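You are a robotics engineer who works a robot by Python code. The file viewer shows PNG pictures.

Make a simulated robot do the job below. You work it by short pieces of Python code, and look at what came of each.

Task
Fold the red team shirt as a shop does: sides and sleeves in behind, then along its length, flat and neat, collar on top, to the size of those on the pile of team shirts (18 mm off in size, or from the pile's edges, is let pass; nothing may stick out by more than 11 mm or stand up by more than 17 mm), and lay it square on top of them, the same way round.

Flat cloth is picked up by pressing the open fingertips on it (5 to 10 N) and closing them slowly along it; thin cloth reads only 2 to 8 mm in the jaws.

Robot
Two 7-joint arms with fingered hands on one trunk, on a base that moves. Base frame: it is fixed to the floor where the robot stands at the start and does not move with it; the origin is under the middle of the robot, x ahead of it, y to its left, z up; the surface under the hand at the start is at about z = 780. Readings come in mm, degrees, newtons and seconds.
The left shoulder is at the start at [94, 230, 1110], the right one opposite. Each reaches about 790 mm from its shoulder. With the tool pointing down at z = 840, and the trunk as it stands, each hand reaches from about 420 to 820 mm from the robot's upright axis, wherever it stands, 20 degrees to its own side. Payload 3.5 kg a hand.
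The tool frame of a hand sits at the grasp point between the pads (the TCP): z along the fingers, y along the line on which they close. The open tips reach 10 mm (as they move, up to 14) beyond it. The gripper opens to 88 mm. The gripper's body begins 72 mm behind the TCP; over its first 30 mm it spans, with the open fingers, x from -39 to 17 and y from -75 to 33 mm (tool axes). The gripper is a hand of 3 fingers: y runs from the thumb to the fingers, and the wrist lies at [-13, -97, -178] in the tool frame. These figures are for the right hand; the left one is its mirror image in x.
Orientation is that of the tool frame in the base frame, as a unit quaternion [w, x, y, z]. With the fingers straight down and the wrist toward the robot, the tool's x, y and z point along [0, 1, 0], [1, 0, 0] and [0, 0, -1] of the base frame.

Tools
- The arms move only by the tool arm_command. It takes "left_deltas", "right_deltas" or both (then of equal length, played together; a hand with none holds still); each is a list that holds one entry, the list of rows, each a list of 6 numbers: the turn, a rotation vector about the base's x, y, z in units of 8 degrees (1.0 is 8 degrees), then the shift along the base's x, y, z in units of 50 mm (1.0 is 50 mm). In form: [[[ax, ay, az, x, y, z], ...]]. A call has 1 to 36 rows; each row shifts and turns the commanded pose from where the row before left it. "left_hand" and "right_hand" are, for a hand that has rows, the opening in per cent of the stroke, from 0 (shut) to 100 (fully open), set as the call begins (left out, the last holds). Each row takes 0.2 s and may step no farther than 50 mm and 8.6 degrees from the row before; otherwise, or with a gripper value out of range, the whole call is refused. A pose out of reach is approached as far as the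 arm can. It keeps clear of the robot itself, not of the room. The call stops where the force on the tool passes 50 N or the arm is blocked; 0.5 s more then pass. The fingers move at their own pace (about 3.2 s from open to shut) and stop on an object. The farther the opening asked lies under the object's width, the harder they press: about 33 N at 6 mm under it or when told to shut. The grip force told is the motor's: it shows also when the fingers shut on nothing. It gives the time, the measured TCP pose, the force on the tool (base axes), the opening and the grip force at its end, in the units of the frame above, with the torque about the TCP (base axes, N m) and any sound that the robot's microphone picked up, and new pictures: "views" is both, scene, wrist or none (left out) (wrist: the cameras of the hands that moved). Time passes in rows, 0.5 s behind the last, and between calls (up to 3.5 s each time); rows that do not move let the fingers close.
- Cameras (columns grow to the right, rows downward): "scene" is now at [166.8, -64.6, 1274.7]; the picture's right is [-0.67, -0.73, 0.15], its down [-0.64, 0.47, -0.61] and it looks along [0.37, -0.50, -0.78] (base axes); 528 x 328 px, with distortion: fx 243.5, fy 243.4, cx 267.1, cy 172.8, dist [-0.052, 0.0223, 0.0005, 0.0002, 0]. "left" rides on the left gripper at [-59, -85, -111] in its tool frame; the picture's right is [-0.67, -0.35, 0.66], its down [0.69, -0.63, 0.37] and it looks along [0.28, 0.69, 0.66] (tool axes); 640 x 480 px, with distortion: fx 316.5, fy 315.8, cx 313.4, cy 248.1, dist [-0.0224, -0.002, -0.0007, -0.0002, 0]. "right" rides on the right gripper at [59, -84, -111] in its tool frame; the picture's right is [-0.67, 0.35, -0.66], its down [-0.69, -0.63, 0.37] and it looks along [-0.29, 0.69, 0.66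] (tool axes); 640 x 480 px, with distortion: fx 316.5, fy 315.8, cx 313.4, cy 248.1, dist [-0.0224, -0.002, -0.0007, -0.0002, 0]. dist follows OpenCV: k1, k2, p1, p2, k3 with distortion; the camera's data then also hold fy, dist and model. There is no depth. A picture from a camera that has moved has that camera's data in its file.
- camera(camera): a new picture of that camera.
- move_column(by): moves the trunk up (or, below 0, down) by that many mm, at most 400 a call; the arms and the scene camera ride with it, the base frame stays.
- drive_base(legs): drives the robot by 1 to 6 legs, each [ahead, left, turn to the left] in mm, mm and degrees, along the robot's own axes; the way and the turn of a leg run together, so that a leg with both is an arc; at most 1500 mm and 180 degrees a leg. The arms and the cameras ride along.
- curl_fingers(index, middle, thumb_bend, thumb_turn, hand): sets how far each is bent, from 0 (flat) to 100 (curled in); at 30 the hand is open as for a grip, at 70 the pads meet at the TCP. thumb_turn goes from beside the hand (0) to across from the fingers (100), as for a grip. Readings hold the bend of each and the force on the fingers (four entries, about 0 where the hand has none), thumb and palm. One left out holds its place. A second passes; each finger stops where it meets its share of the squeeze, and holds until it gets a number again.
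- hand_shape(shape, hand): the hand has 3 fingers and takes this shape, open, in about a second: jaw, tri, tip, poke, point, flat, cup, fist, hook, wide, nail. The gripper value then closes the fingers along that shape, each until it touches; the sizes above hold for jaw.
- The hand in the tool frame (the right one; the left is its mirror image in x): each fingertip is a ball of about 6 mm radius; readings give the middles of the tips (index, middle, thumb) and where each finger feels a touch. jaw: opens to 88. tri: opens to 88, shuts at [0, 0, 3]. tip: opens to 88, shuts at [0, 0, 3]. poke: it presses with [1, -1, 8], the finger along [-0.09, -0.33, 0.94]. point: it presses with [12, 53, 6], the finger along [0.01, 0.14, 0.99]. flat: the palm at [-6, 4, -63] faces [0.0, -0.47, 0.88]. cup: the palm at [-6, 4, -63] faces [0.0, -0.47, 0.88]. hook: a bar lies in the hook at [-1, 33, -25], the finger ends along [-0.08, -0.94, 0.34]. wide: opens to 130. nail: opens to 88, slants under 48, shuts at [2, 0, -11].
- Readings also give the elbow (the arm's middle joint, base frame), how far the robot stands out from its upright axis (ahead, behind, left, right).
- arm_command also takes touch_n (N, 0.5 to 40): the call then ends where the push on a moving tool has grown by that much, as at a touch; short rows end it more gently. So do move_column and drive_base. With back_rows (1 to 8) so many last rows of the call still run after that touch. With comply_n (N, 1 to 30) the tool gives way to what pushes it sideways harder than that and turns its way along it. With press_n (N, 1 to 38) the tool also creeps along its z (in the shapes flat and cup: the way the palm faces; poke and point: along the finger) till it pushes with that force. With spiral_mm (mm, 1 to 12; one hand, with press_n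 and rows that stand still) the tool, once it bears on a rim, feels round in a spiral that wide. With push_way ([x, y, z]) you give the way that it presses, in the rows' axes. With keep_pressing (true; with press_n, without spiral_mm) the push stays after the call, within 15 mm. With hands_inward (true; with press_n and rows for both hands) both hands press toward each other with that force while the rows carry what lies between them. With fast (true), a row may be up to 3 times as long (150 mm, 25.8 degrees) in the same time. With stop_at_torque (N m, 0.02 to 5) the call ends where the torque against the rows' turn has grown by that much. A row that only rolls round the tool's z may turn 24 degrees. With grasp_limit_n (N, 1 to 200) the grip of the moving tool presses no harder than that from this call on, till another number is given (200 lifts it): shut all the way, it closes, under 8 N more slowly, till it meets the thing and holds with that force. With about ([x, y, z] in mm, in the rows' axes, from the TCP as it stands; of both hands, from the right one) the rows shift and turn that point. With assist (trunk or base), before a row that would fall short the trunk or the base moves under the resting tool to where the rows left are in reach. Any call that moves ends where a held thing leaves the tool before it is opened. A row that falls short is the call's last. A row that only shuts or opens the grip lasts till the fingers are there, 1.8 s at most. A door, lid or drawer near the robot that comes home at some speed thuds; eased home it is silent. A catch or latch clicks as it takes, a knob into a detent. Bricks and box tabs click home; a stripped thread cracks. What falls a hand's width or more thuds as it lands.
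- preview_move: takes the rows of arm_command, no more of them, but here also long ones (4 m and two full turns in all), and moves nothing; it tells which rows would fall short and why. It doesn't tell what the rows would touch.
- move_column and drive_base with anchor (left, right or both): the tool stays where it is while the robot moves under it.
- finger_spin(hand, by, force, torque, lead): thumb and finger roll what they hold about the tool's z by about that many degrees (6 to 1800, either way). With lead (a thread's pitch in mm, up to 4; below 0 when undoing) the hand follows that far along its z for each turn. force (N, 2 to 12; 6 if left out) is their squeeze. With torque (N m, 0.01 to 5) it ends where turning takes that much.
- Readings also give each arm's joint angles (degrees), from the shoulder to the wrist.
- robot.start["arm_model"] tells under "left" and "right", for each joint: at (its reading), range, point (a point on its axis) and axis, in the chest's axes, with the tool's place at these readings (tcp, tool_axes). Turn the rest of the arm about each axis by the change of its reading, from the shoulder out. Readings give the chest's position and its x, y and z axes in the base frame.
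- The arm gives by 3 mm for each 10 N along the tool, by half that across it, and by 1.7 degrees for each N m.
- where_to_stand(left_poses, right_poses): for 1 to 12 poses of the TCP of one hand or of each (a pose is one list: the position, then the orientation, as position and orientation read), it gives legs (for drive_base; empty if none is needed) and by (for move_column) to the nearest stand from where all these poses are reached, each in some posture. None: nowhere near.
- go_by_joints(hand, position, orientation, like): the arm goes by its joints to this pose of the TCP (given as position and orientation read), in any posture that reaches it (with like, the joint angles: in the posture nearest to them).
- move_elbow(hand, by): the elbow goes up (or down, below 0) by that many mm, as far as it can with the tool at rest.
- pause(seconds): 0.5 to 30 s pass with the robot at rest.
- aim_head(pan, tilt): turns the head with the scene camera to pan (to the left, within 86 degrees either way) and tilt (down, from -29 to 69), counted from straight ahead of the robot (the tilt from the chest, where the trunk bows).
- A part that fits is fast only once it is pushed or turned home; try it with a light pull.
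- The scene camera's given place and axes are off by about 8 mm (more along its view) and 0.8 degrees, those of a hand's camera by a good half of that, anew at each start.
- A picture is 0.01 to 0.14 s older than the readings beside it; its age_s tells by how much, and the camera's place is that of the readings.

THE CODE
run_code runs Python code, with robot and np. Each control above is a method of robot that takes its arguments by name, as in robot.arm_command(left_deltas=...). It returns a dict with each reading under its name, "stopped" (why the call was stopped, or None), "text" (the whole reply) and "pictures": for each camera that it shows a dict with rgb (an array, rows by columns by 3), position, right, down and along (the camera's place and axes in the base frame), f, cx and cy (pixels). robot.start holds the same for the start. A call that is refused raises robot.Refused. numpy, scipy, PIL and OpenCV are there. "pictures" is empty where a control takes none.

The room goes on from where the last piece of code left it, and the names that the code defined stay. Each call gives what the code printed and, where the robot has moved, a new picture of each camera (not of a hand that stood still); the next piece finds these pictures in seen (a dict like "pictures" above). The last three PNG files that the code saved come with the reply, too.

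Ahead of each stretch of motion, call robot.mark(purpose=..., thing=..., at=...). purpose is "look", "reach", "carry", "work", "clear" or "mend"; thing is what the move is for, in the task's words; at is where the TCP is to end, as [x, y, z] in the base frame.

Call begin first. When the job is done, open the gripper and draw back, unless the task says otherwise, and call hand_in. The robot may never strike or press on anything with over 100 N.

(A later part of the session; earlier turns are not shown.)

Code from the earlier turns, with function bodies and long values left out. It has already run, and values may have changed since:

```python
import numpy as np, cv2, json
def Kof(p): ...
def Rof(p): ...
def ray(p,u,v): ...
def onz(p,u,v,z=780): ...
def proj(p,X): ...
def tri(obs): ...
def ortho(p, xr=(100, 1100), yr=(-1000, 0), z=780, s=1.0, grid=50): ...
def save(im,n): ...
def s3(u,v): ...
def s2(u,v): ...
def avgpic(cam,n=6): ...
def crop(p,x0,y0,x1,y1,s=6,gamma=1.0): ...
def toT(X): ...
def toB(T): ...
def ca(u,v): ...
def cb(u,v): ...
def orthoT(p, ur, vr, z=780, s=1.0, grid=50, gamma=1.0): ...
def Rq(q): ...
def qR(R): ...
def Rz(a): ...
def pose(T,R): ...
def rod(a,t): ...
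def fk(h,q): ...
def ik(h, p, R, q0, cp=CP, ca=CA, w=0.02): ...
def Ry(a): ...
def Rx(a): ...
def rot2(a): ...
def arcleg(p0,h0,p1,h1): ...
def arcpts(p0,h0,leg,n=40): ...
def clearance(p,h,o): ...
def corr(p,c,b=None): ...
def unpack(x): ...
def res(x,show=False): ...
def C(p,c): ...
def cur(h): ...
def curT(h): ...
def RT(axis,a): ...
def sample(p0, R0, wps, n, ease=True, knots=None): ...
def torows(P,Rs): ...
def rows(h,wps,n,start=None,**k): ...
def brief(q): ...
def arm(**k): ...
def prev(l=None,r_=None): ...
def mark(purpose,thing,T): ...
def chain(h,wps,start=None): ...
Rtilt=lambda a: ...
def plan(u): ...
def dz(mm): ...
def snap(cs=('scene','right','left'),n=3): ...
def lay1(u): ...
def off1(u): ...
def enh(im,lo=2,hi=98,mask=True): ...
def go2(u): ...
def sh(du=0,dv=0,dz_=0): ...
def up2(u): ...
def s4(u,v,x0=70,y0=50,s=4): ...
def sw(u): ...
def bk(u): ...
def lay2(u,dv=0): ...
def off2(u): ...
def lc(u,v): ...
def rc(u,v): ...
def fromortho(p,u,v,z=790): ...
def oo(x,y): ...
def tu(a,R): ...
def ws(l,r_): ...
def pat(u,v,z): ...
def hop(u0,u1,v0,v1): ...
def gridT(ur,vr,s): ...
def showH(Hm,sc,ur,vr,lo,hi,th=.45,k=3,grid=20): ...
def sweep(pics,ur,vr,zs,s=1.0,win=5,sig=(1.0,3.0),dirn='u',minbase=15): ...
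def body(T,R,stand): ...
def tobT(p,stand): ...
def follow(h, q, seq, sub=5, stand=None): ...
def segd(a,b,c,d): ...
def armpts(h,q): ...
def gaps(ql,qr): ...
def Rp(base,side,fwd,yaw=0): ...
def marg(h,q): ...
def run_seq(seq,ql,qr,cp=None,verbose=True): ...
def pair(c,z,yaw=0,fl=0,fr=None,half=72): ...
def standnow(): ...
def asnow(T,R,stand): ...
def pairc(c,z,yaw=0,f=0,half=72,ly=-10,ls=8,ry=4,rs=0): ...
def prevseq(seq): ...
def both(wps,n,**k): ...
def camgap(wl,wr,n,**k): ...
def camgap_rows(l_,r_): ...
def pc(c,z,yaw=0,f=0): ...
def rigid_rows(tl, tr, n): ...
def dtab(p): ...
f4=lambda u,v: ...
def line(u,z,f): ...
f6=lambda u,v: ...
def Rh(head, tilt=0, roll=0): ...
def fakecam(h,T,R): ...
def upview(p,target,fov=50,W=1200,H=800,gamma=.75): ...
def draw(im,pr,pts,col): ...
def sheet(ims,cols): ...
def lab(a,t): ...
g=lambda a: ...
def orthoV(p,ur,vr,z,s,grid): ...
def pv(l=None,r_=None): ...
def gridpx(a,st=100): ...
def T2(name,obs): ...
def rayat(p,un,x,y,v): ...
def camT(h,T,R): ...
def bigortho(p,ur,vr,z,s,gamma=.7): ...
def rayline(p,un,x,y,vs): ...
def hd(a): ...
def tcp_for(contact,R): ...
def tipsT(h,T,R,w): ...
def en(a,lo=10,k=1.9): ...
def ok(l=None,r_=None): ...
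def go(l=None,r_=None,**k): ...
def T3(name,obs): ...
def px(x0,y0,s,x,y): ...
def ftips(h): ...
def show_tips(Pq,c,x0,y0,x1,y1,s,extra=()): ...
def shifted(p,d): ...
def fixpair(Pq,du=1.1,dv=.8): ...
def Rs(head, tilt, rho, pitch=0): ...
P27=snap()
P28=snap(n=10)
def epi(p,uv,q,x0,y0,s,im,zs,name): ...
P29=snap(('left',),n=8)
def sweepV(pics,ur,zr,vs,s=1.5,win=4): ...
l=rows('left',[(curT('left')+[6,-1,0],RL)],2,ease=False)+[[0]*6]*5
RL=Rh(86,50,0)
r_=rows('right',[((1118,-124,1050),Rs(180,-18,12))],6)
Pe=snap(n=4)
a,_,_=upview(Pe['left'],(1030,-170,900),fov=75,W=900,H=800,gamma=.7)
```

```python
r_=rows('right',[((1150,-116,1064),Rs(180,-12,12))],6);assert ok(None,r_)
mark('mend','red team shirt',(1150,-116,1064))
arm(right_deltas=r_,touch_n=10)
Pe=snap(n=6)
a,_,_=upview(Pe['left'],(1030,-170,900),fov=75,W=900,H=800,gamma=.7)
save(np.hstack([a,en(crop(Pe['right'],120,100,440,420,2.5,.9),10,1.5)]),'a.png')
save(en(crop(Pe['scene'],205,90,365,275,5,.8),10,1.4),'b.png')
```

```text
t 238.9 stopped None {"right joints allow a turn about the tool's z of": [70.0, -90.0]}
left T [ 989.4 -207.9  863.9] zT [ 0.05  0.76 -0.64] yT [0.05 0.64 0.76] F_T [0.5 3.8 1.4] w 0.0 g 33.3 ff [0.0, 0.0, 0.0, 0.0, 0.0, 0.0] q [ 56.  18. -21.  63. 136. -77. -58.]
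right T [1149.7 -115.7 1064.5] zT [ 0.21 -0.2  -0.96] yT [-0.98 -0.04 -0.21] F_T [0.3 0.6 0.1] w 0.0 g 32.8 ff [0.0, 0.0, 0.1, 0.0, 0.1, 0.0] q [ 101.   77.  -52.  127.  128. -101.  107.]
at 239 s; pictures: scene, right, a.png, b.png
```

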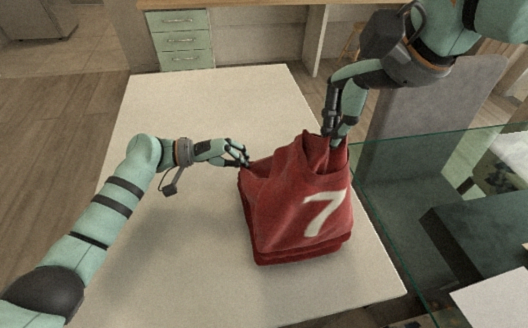

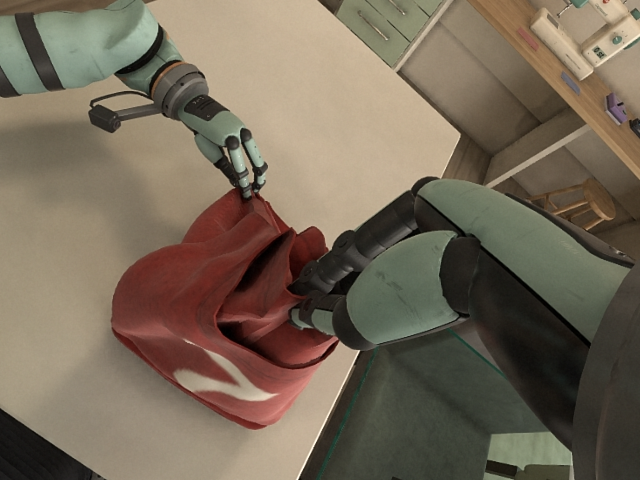

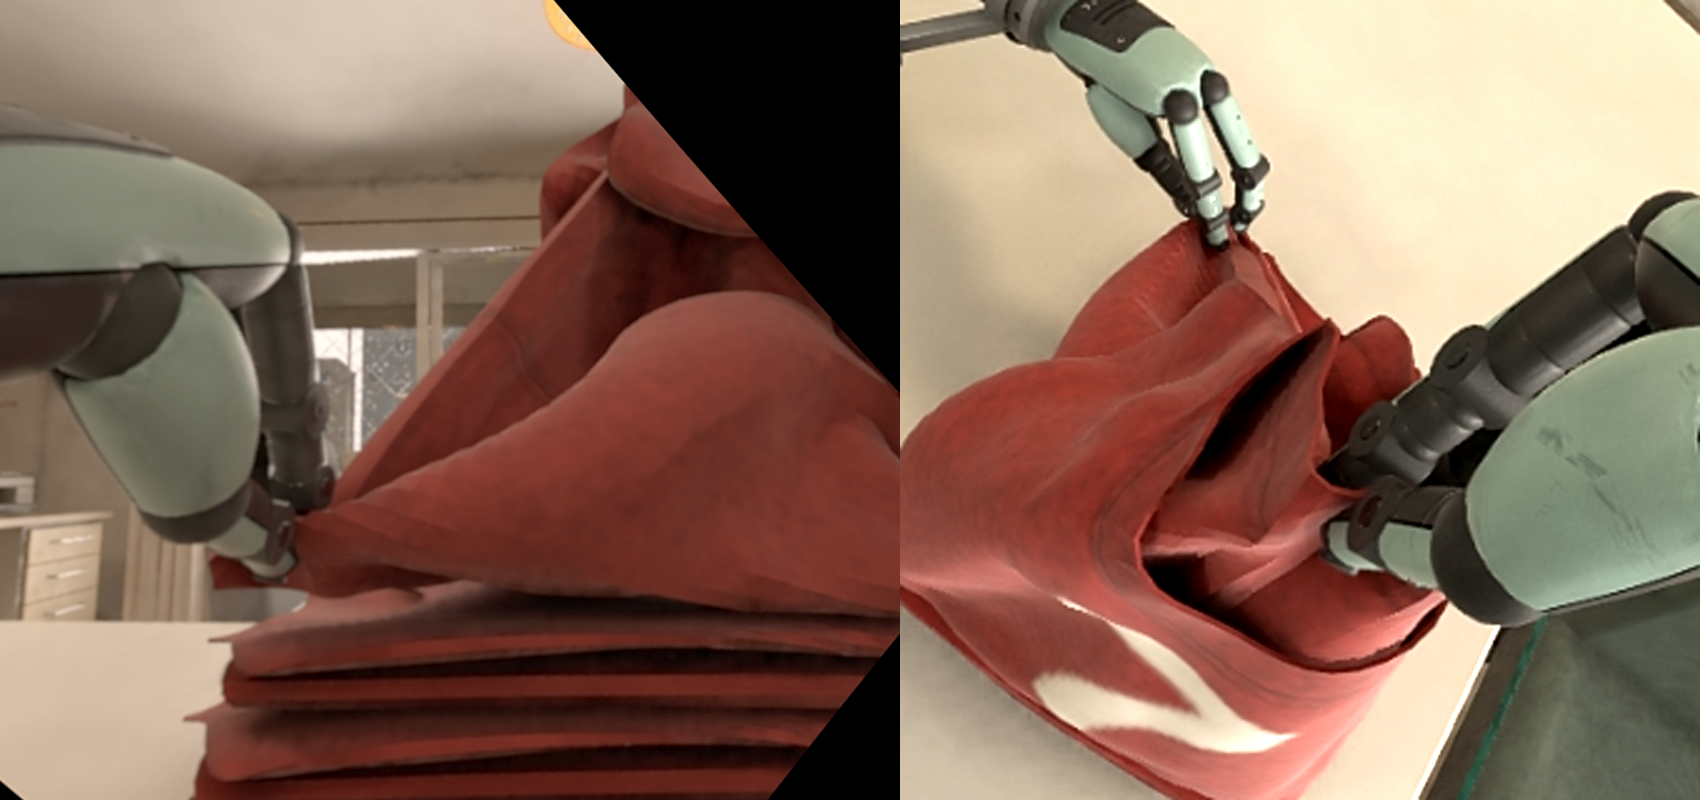

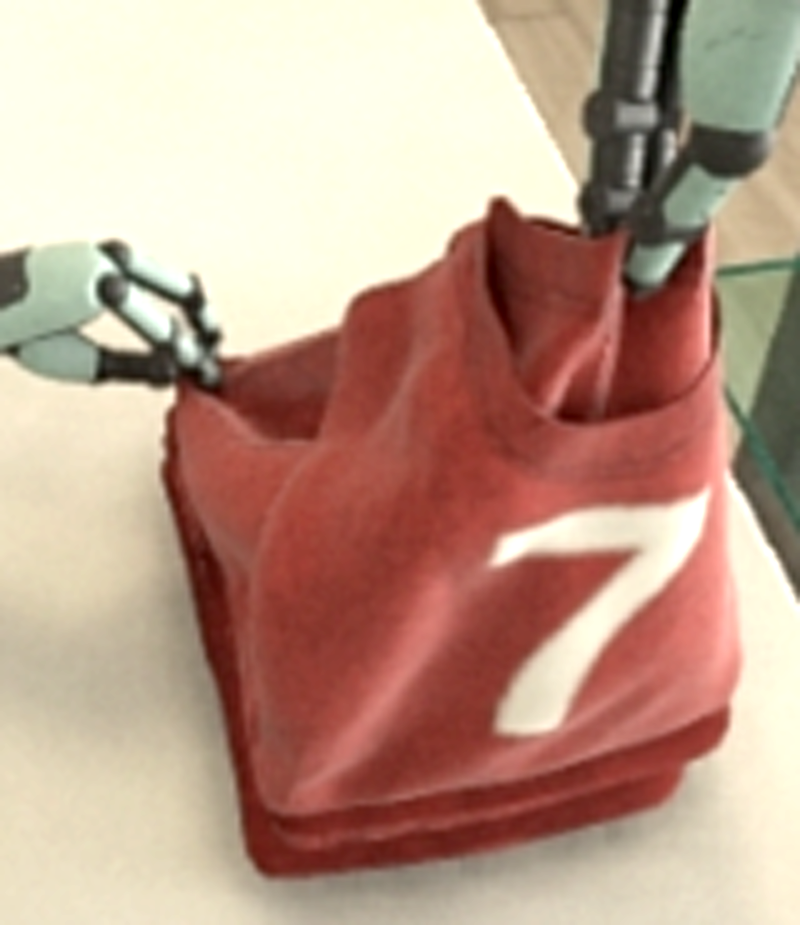

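```python
P30=snap(n=16)
a,_,_=upview(P30['left'],(1040,-185,905),fov=62,W=1500,H=1100,gamma=.6)
save(en(a,50,1.7),'a.png')
save(en(crop(P30['right'],170,170,350,300,8,.8),25,1.8),'b.png')
a,_,_=upview(P29['left'],(1030,-160,885),fov=45,W=1500,H=1100,gamma=.6)
save(en(a,50,1.7),'c.png')
```

```text
at 239 s; pictures: a.png, b.png, c.png
```

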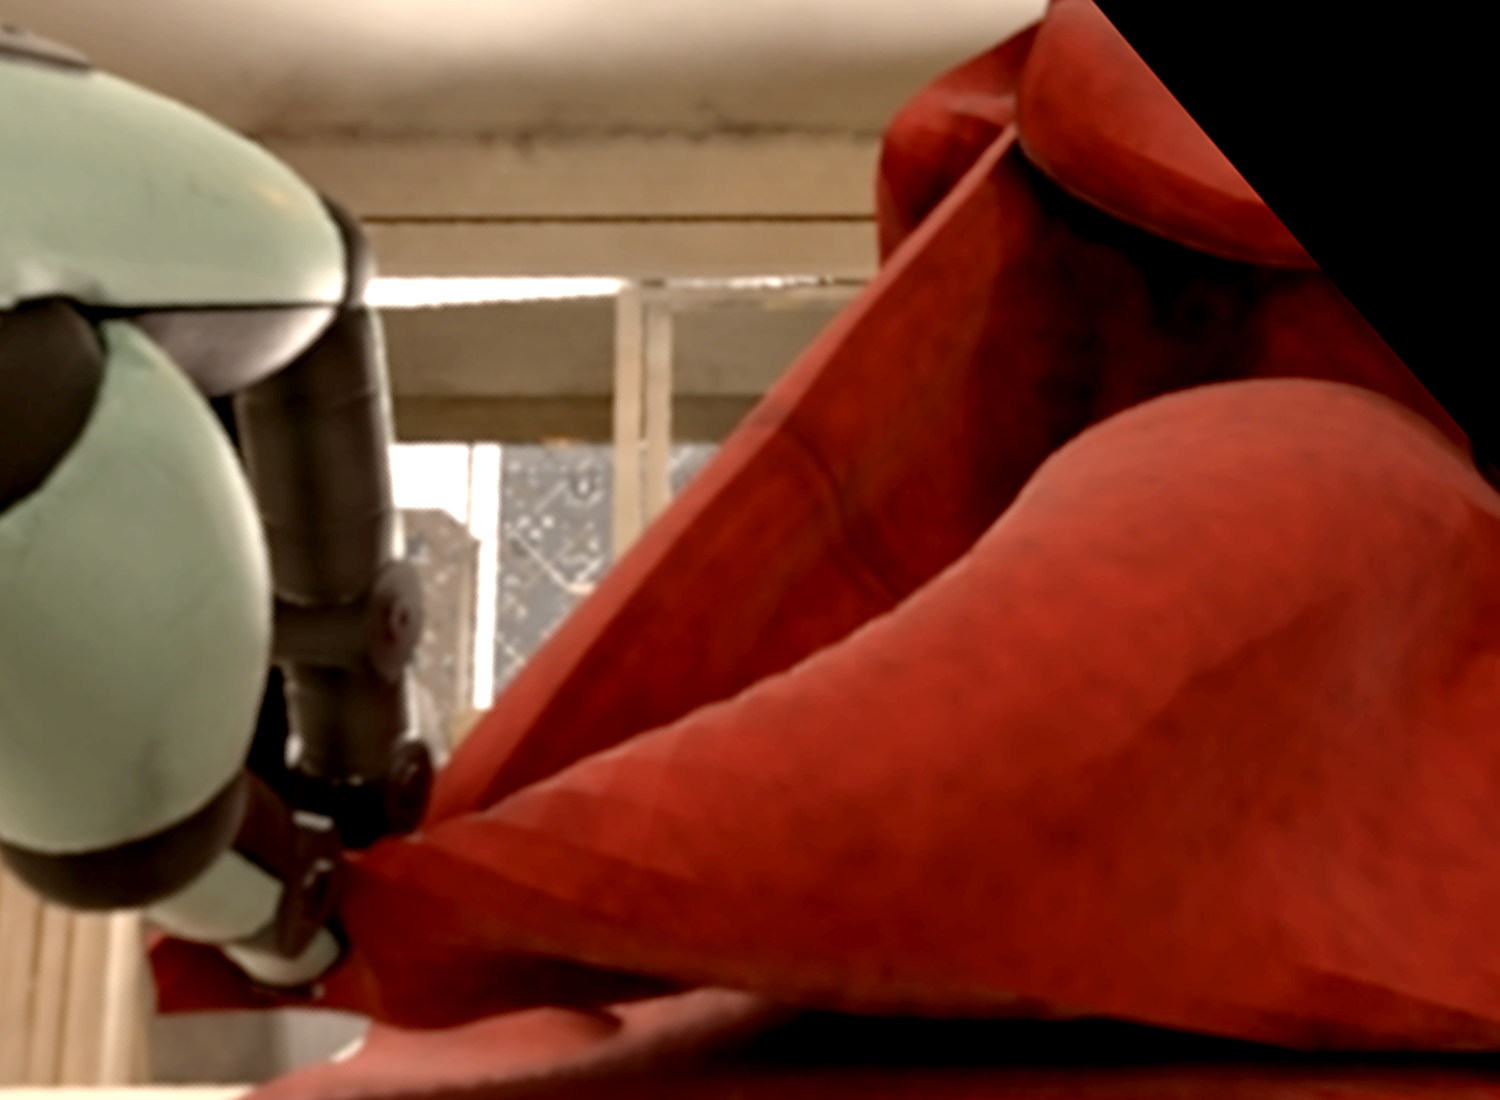

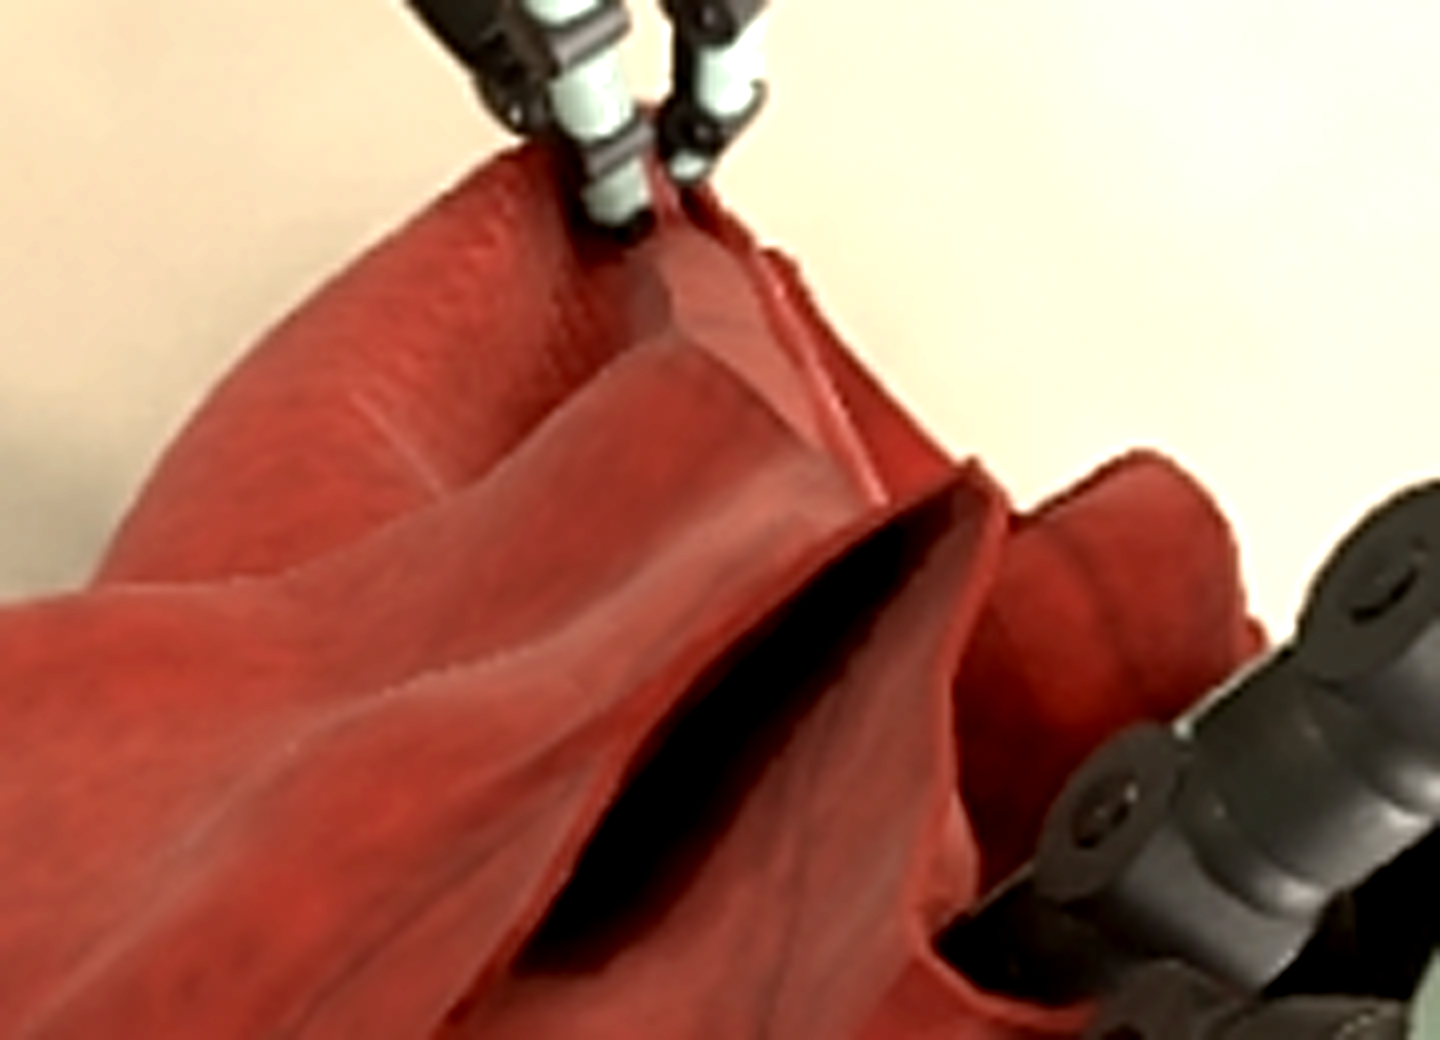

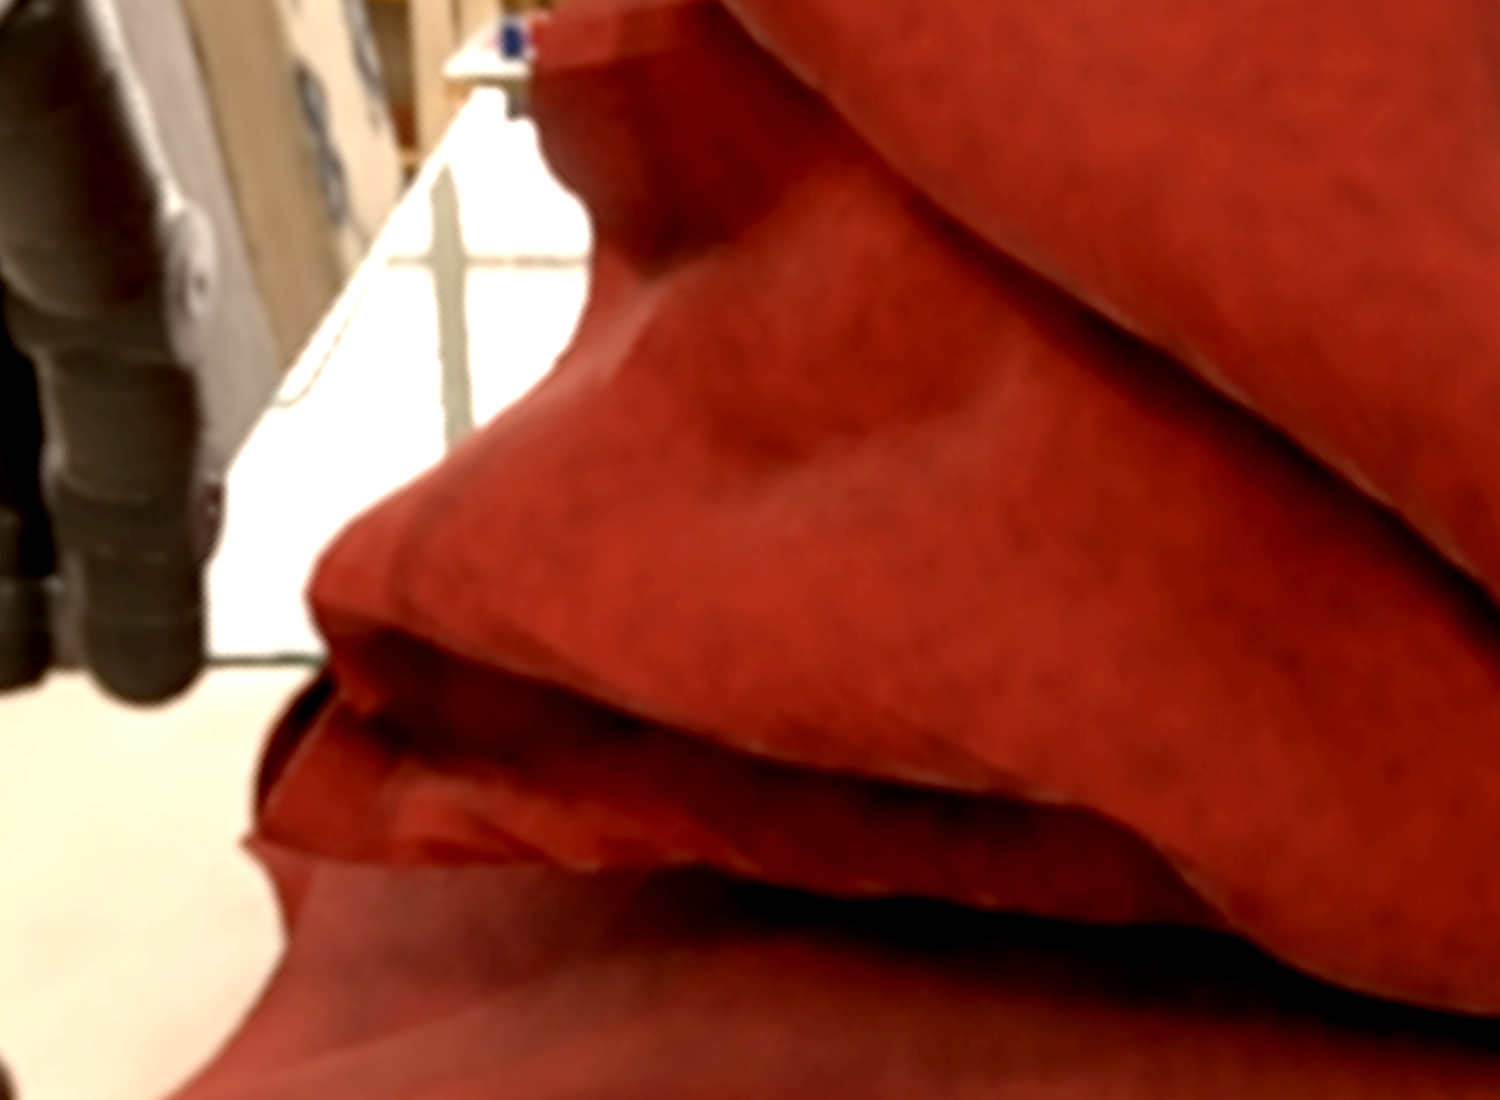

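```python
import inspect
P31=snap(('scene','left','right'),3)
print(P31.keys())
```

```text
dict_keys(['scene', 'left', 'right'])
at 239 s; pictures: none, as the robot has not moved
```

```python
save(crop(P31['scene'],0,0,528,328,s=3),'a.png')
save(crop(P31['left'],0,0,640,480,s=2),'b.png')
save(crop(P31['right'],0,0,640,480,s=2),'c.png')
```

```text
at 239 s; pictures: a.png, b.png, c.png
```

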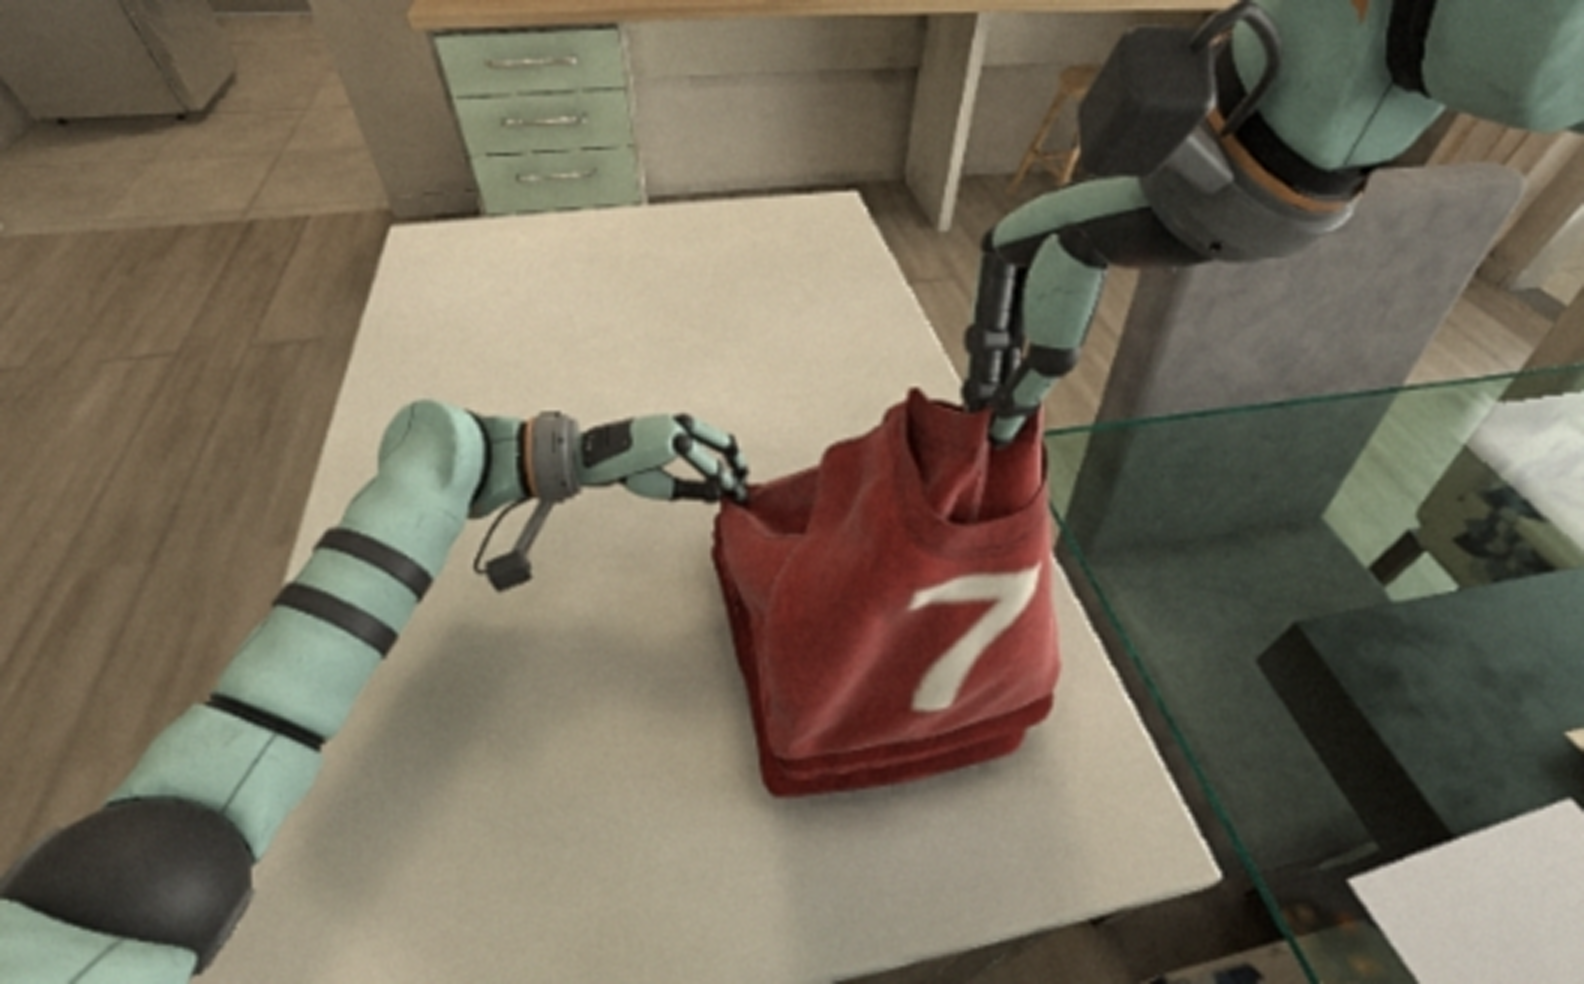

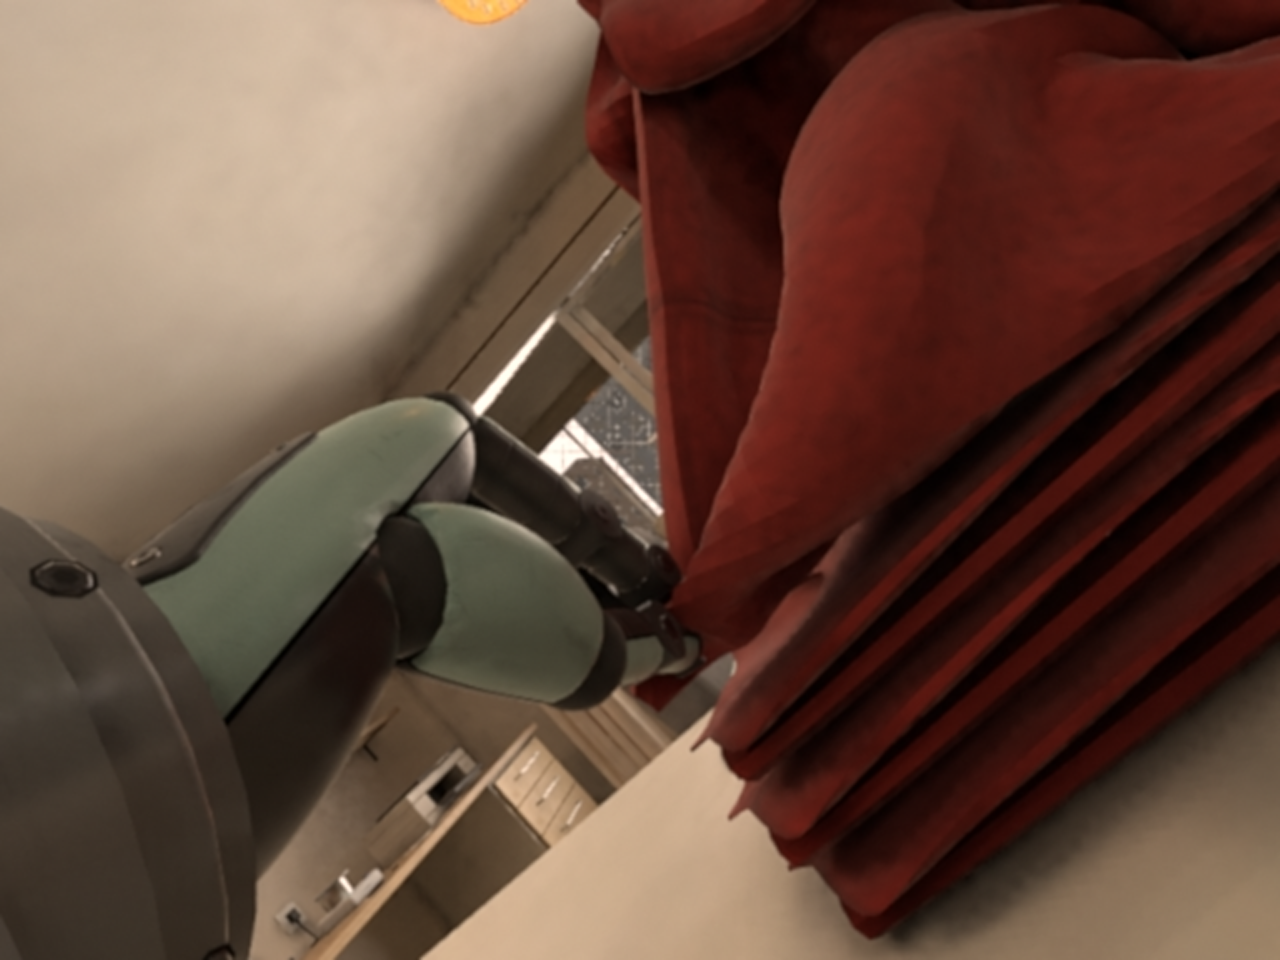

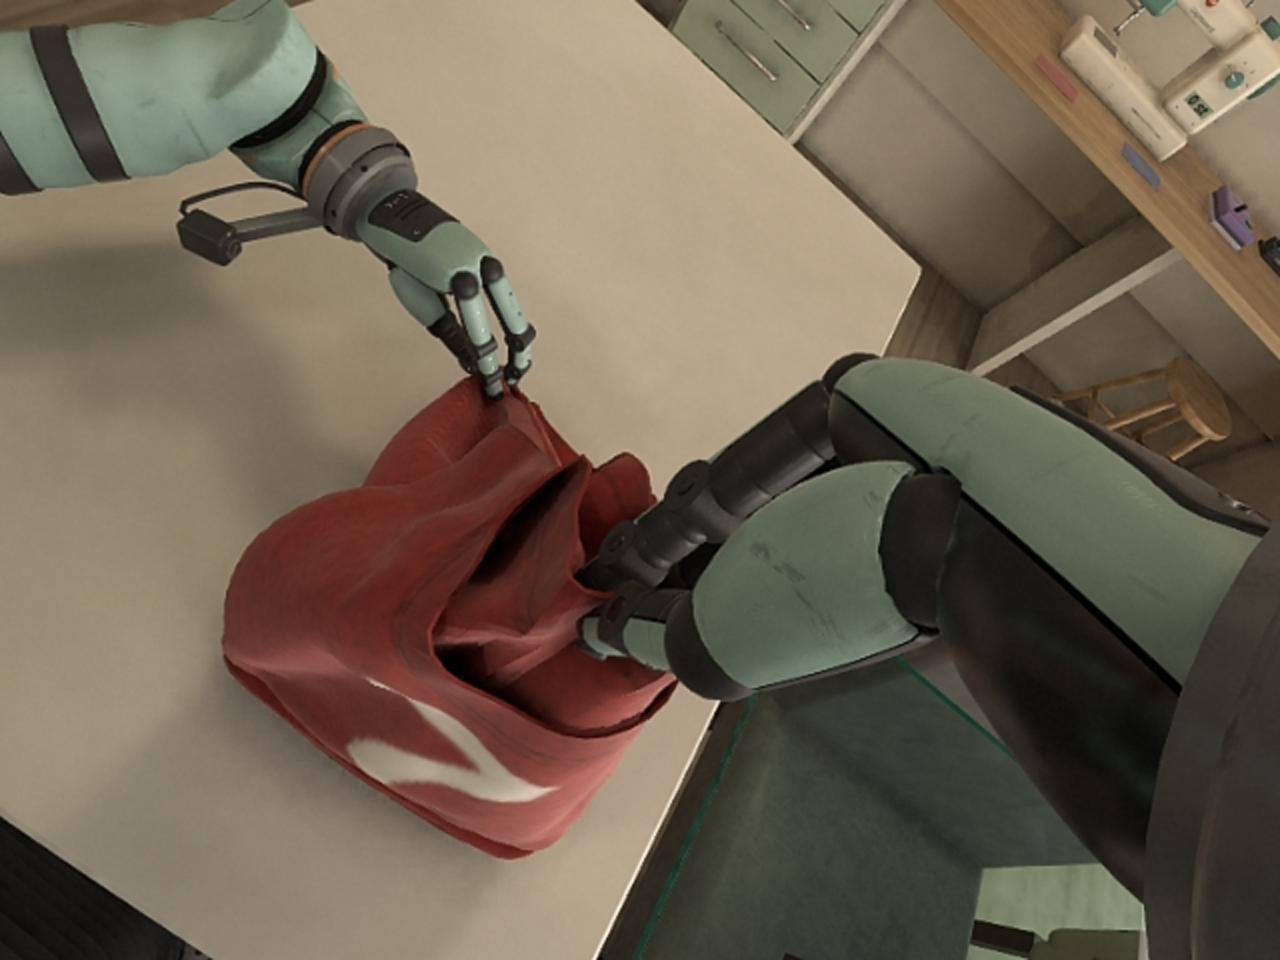

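```python
im,prL,unL=upview(P31['left'],(1050,-200,890),fov=75,W=1500,H=1000,gamma=.6);save(im,'a.png')
im,prR,unR=upview(P31['right'],(1010,-190,880),fov=36,W=1400,H=1000,gamma=.65);save(im,'b.png')
im,prS,unS=upview(P31['scene'],(1060,-180,900),fov=28,W=1300,H=1000,gamma=.65);save(im,'c.png')
for c in P31: print(c,toT(P31[c]['position']).round())
```

```text
scene [1359. -250. 1274.]
left [1039. -361.  872.]
right [1212. -146. 1198.]
at 239 s; pictures: a.png, b.png, c.png
```

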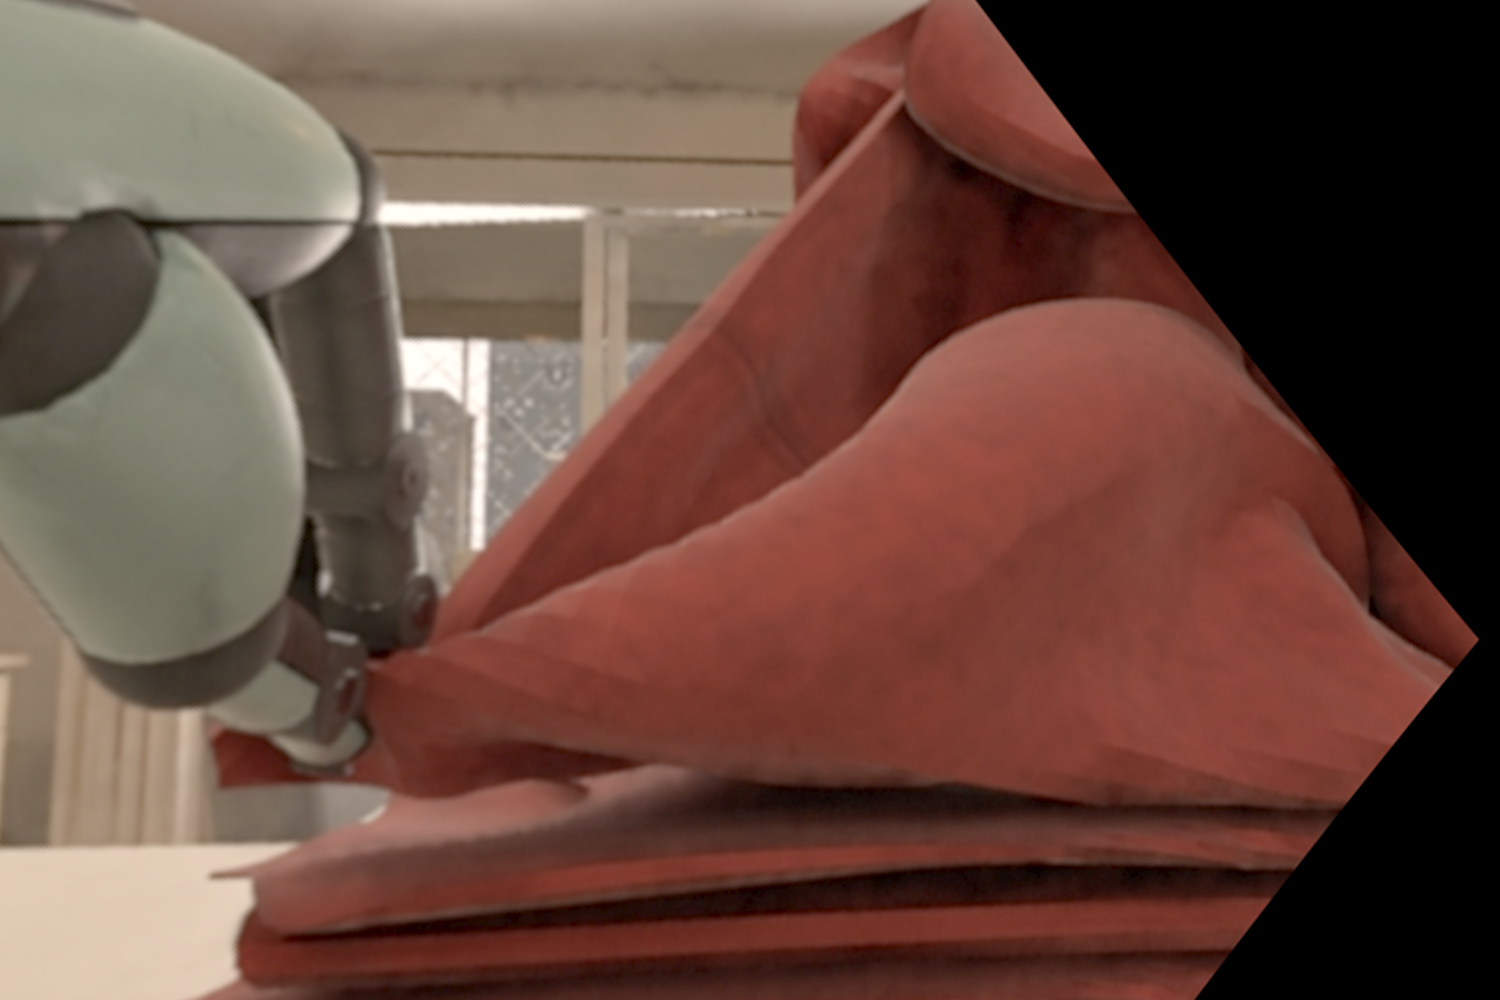

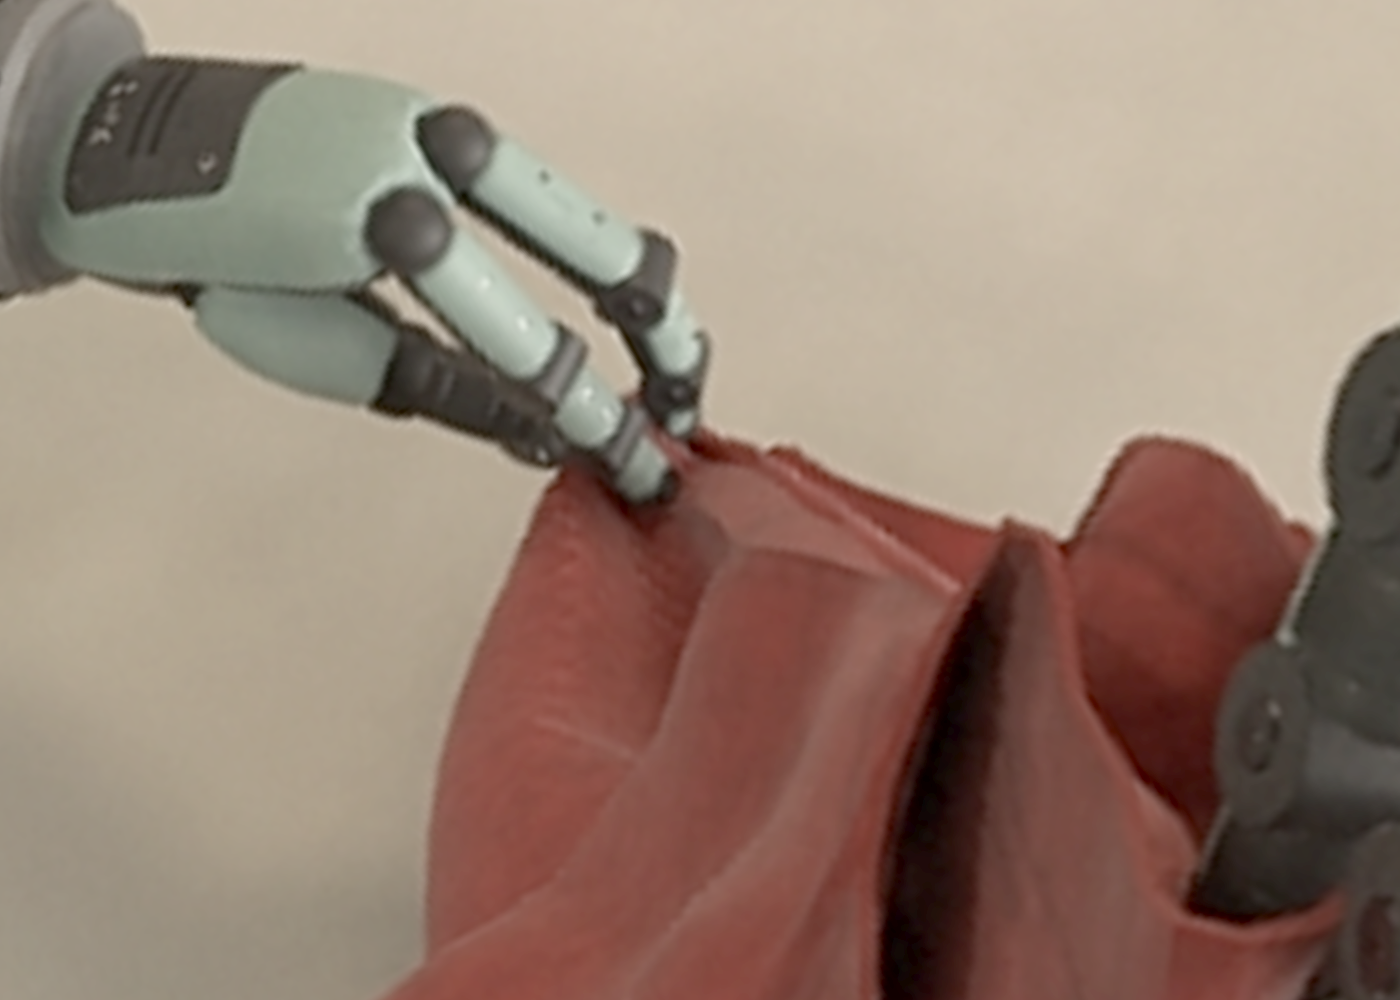

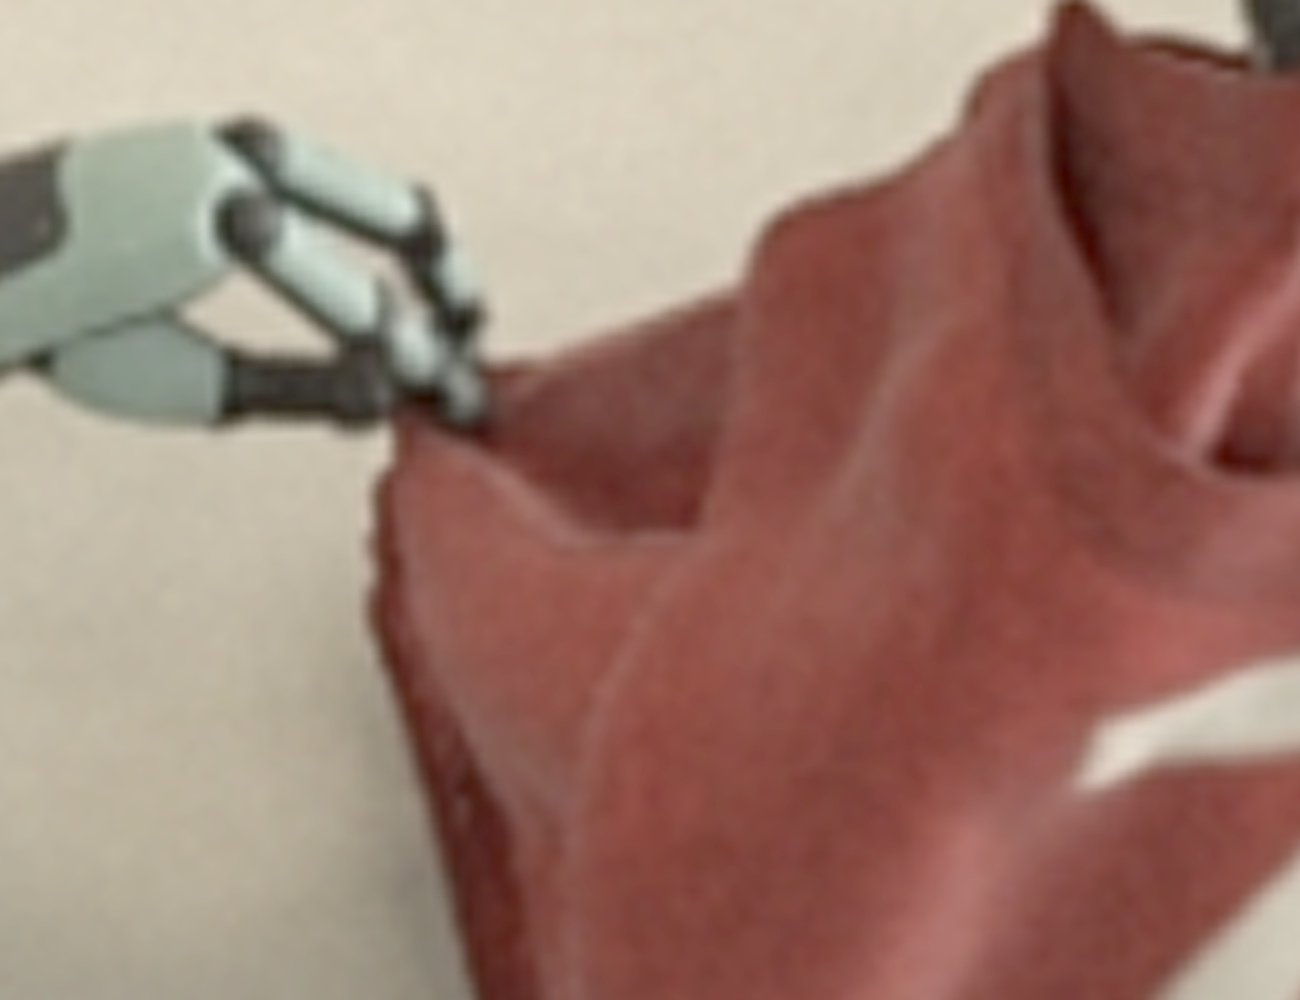

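```python
for k in (26,27,28,29):
    Pq=globals()['P%d'%k]
    print(k,{c:toT(Pq[c]['position']).round().tolist() for c in Pq})
im,pr,un=upview(P29['left'],(1040,-190,880),fov=75,W=1500,H=1000,gamma=.6);save(im,'a.png')
im,pr,un=upview(P28['left'],(1020,-170,880),fov=75,W=1500,H=1000,gamma=.6);save(im,'b.png')
im,pr,un=upview(P27['left'],(1020,-170,880),fov=75,W=1500,H=1000,gamma=.6);save(im,'c.png')
```

```text
26 {'scene': [1357.0, -249.0, 1272.0], 'right': [955.0, -45.0, 1051.0], 'left': [1065.0, -247.0, 1049.0]}
27 {'scene': [1358.0, -250.0, 1273.0], 'right': [1040.0, -136.0, 1123.0], 'left': [1071.0, -375.0, 1041.0]}
28 {'scene': [1358.0, -250.0, 1274.0], 'right': [1126.0, -150.0, 1176.0], 'left': [1071.0, -375.0, 1042.0]}
29 {'left': [1014.0, -362.0, 958.0]}
at 239 s; pictures: a.png, b.png, c.png
```

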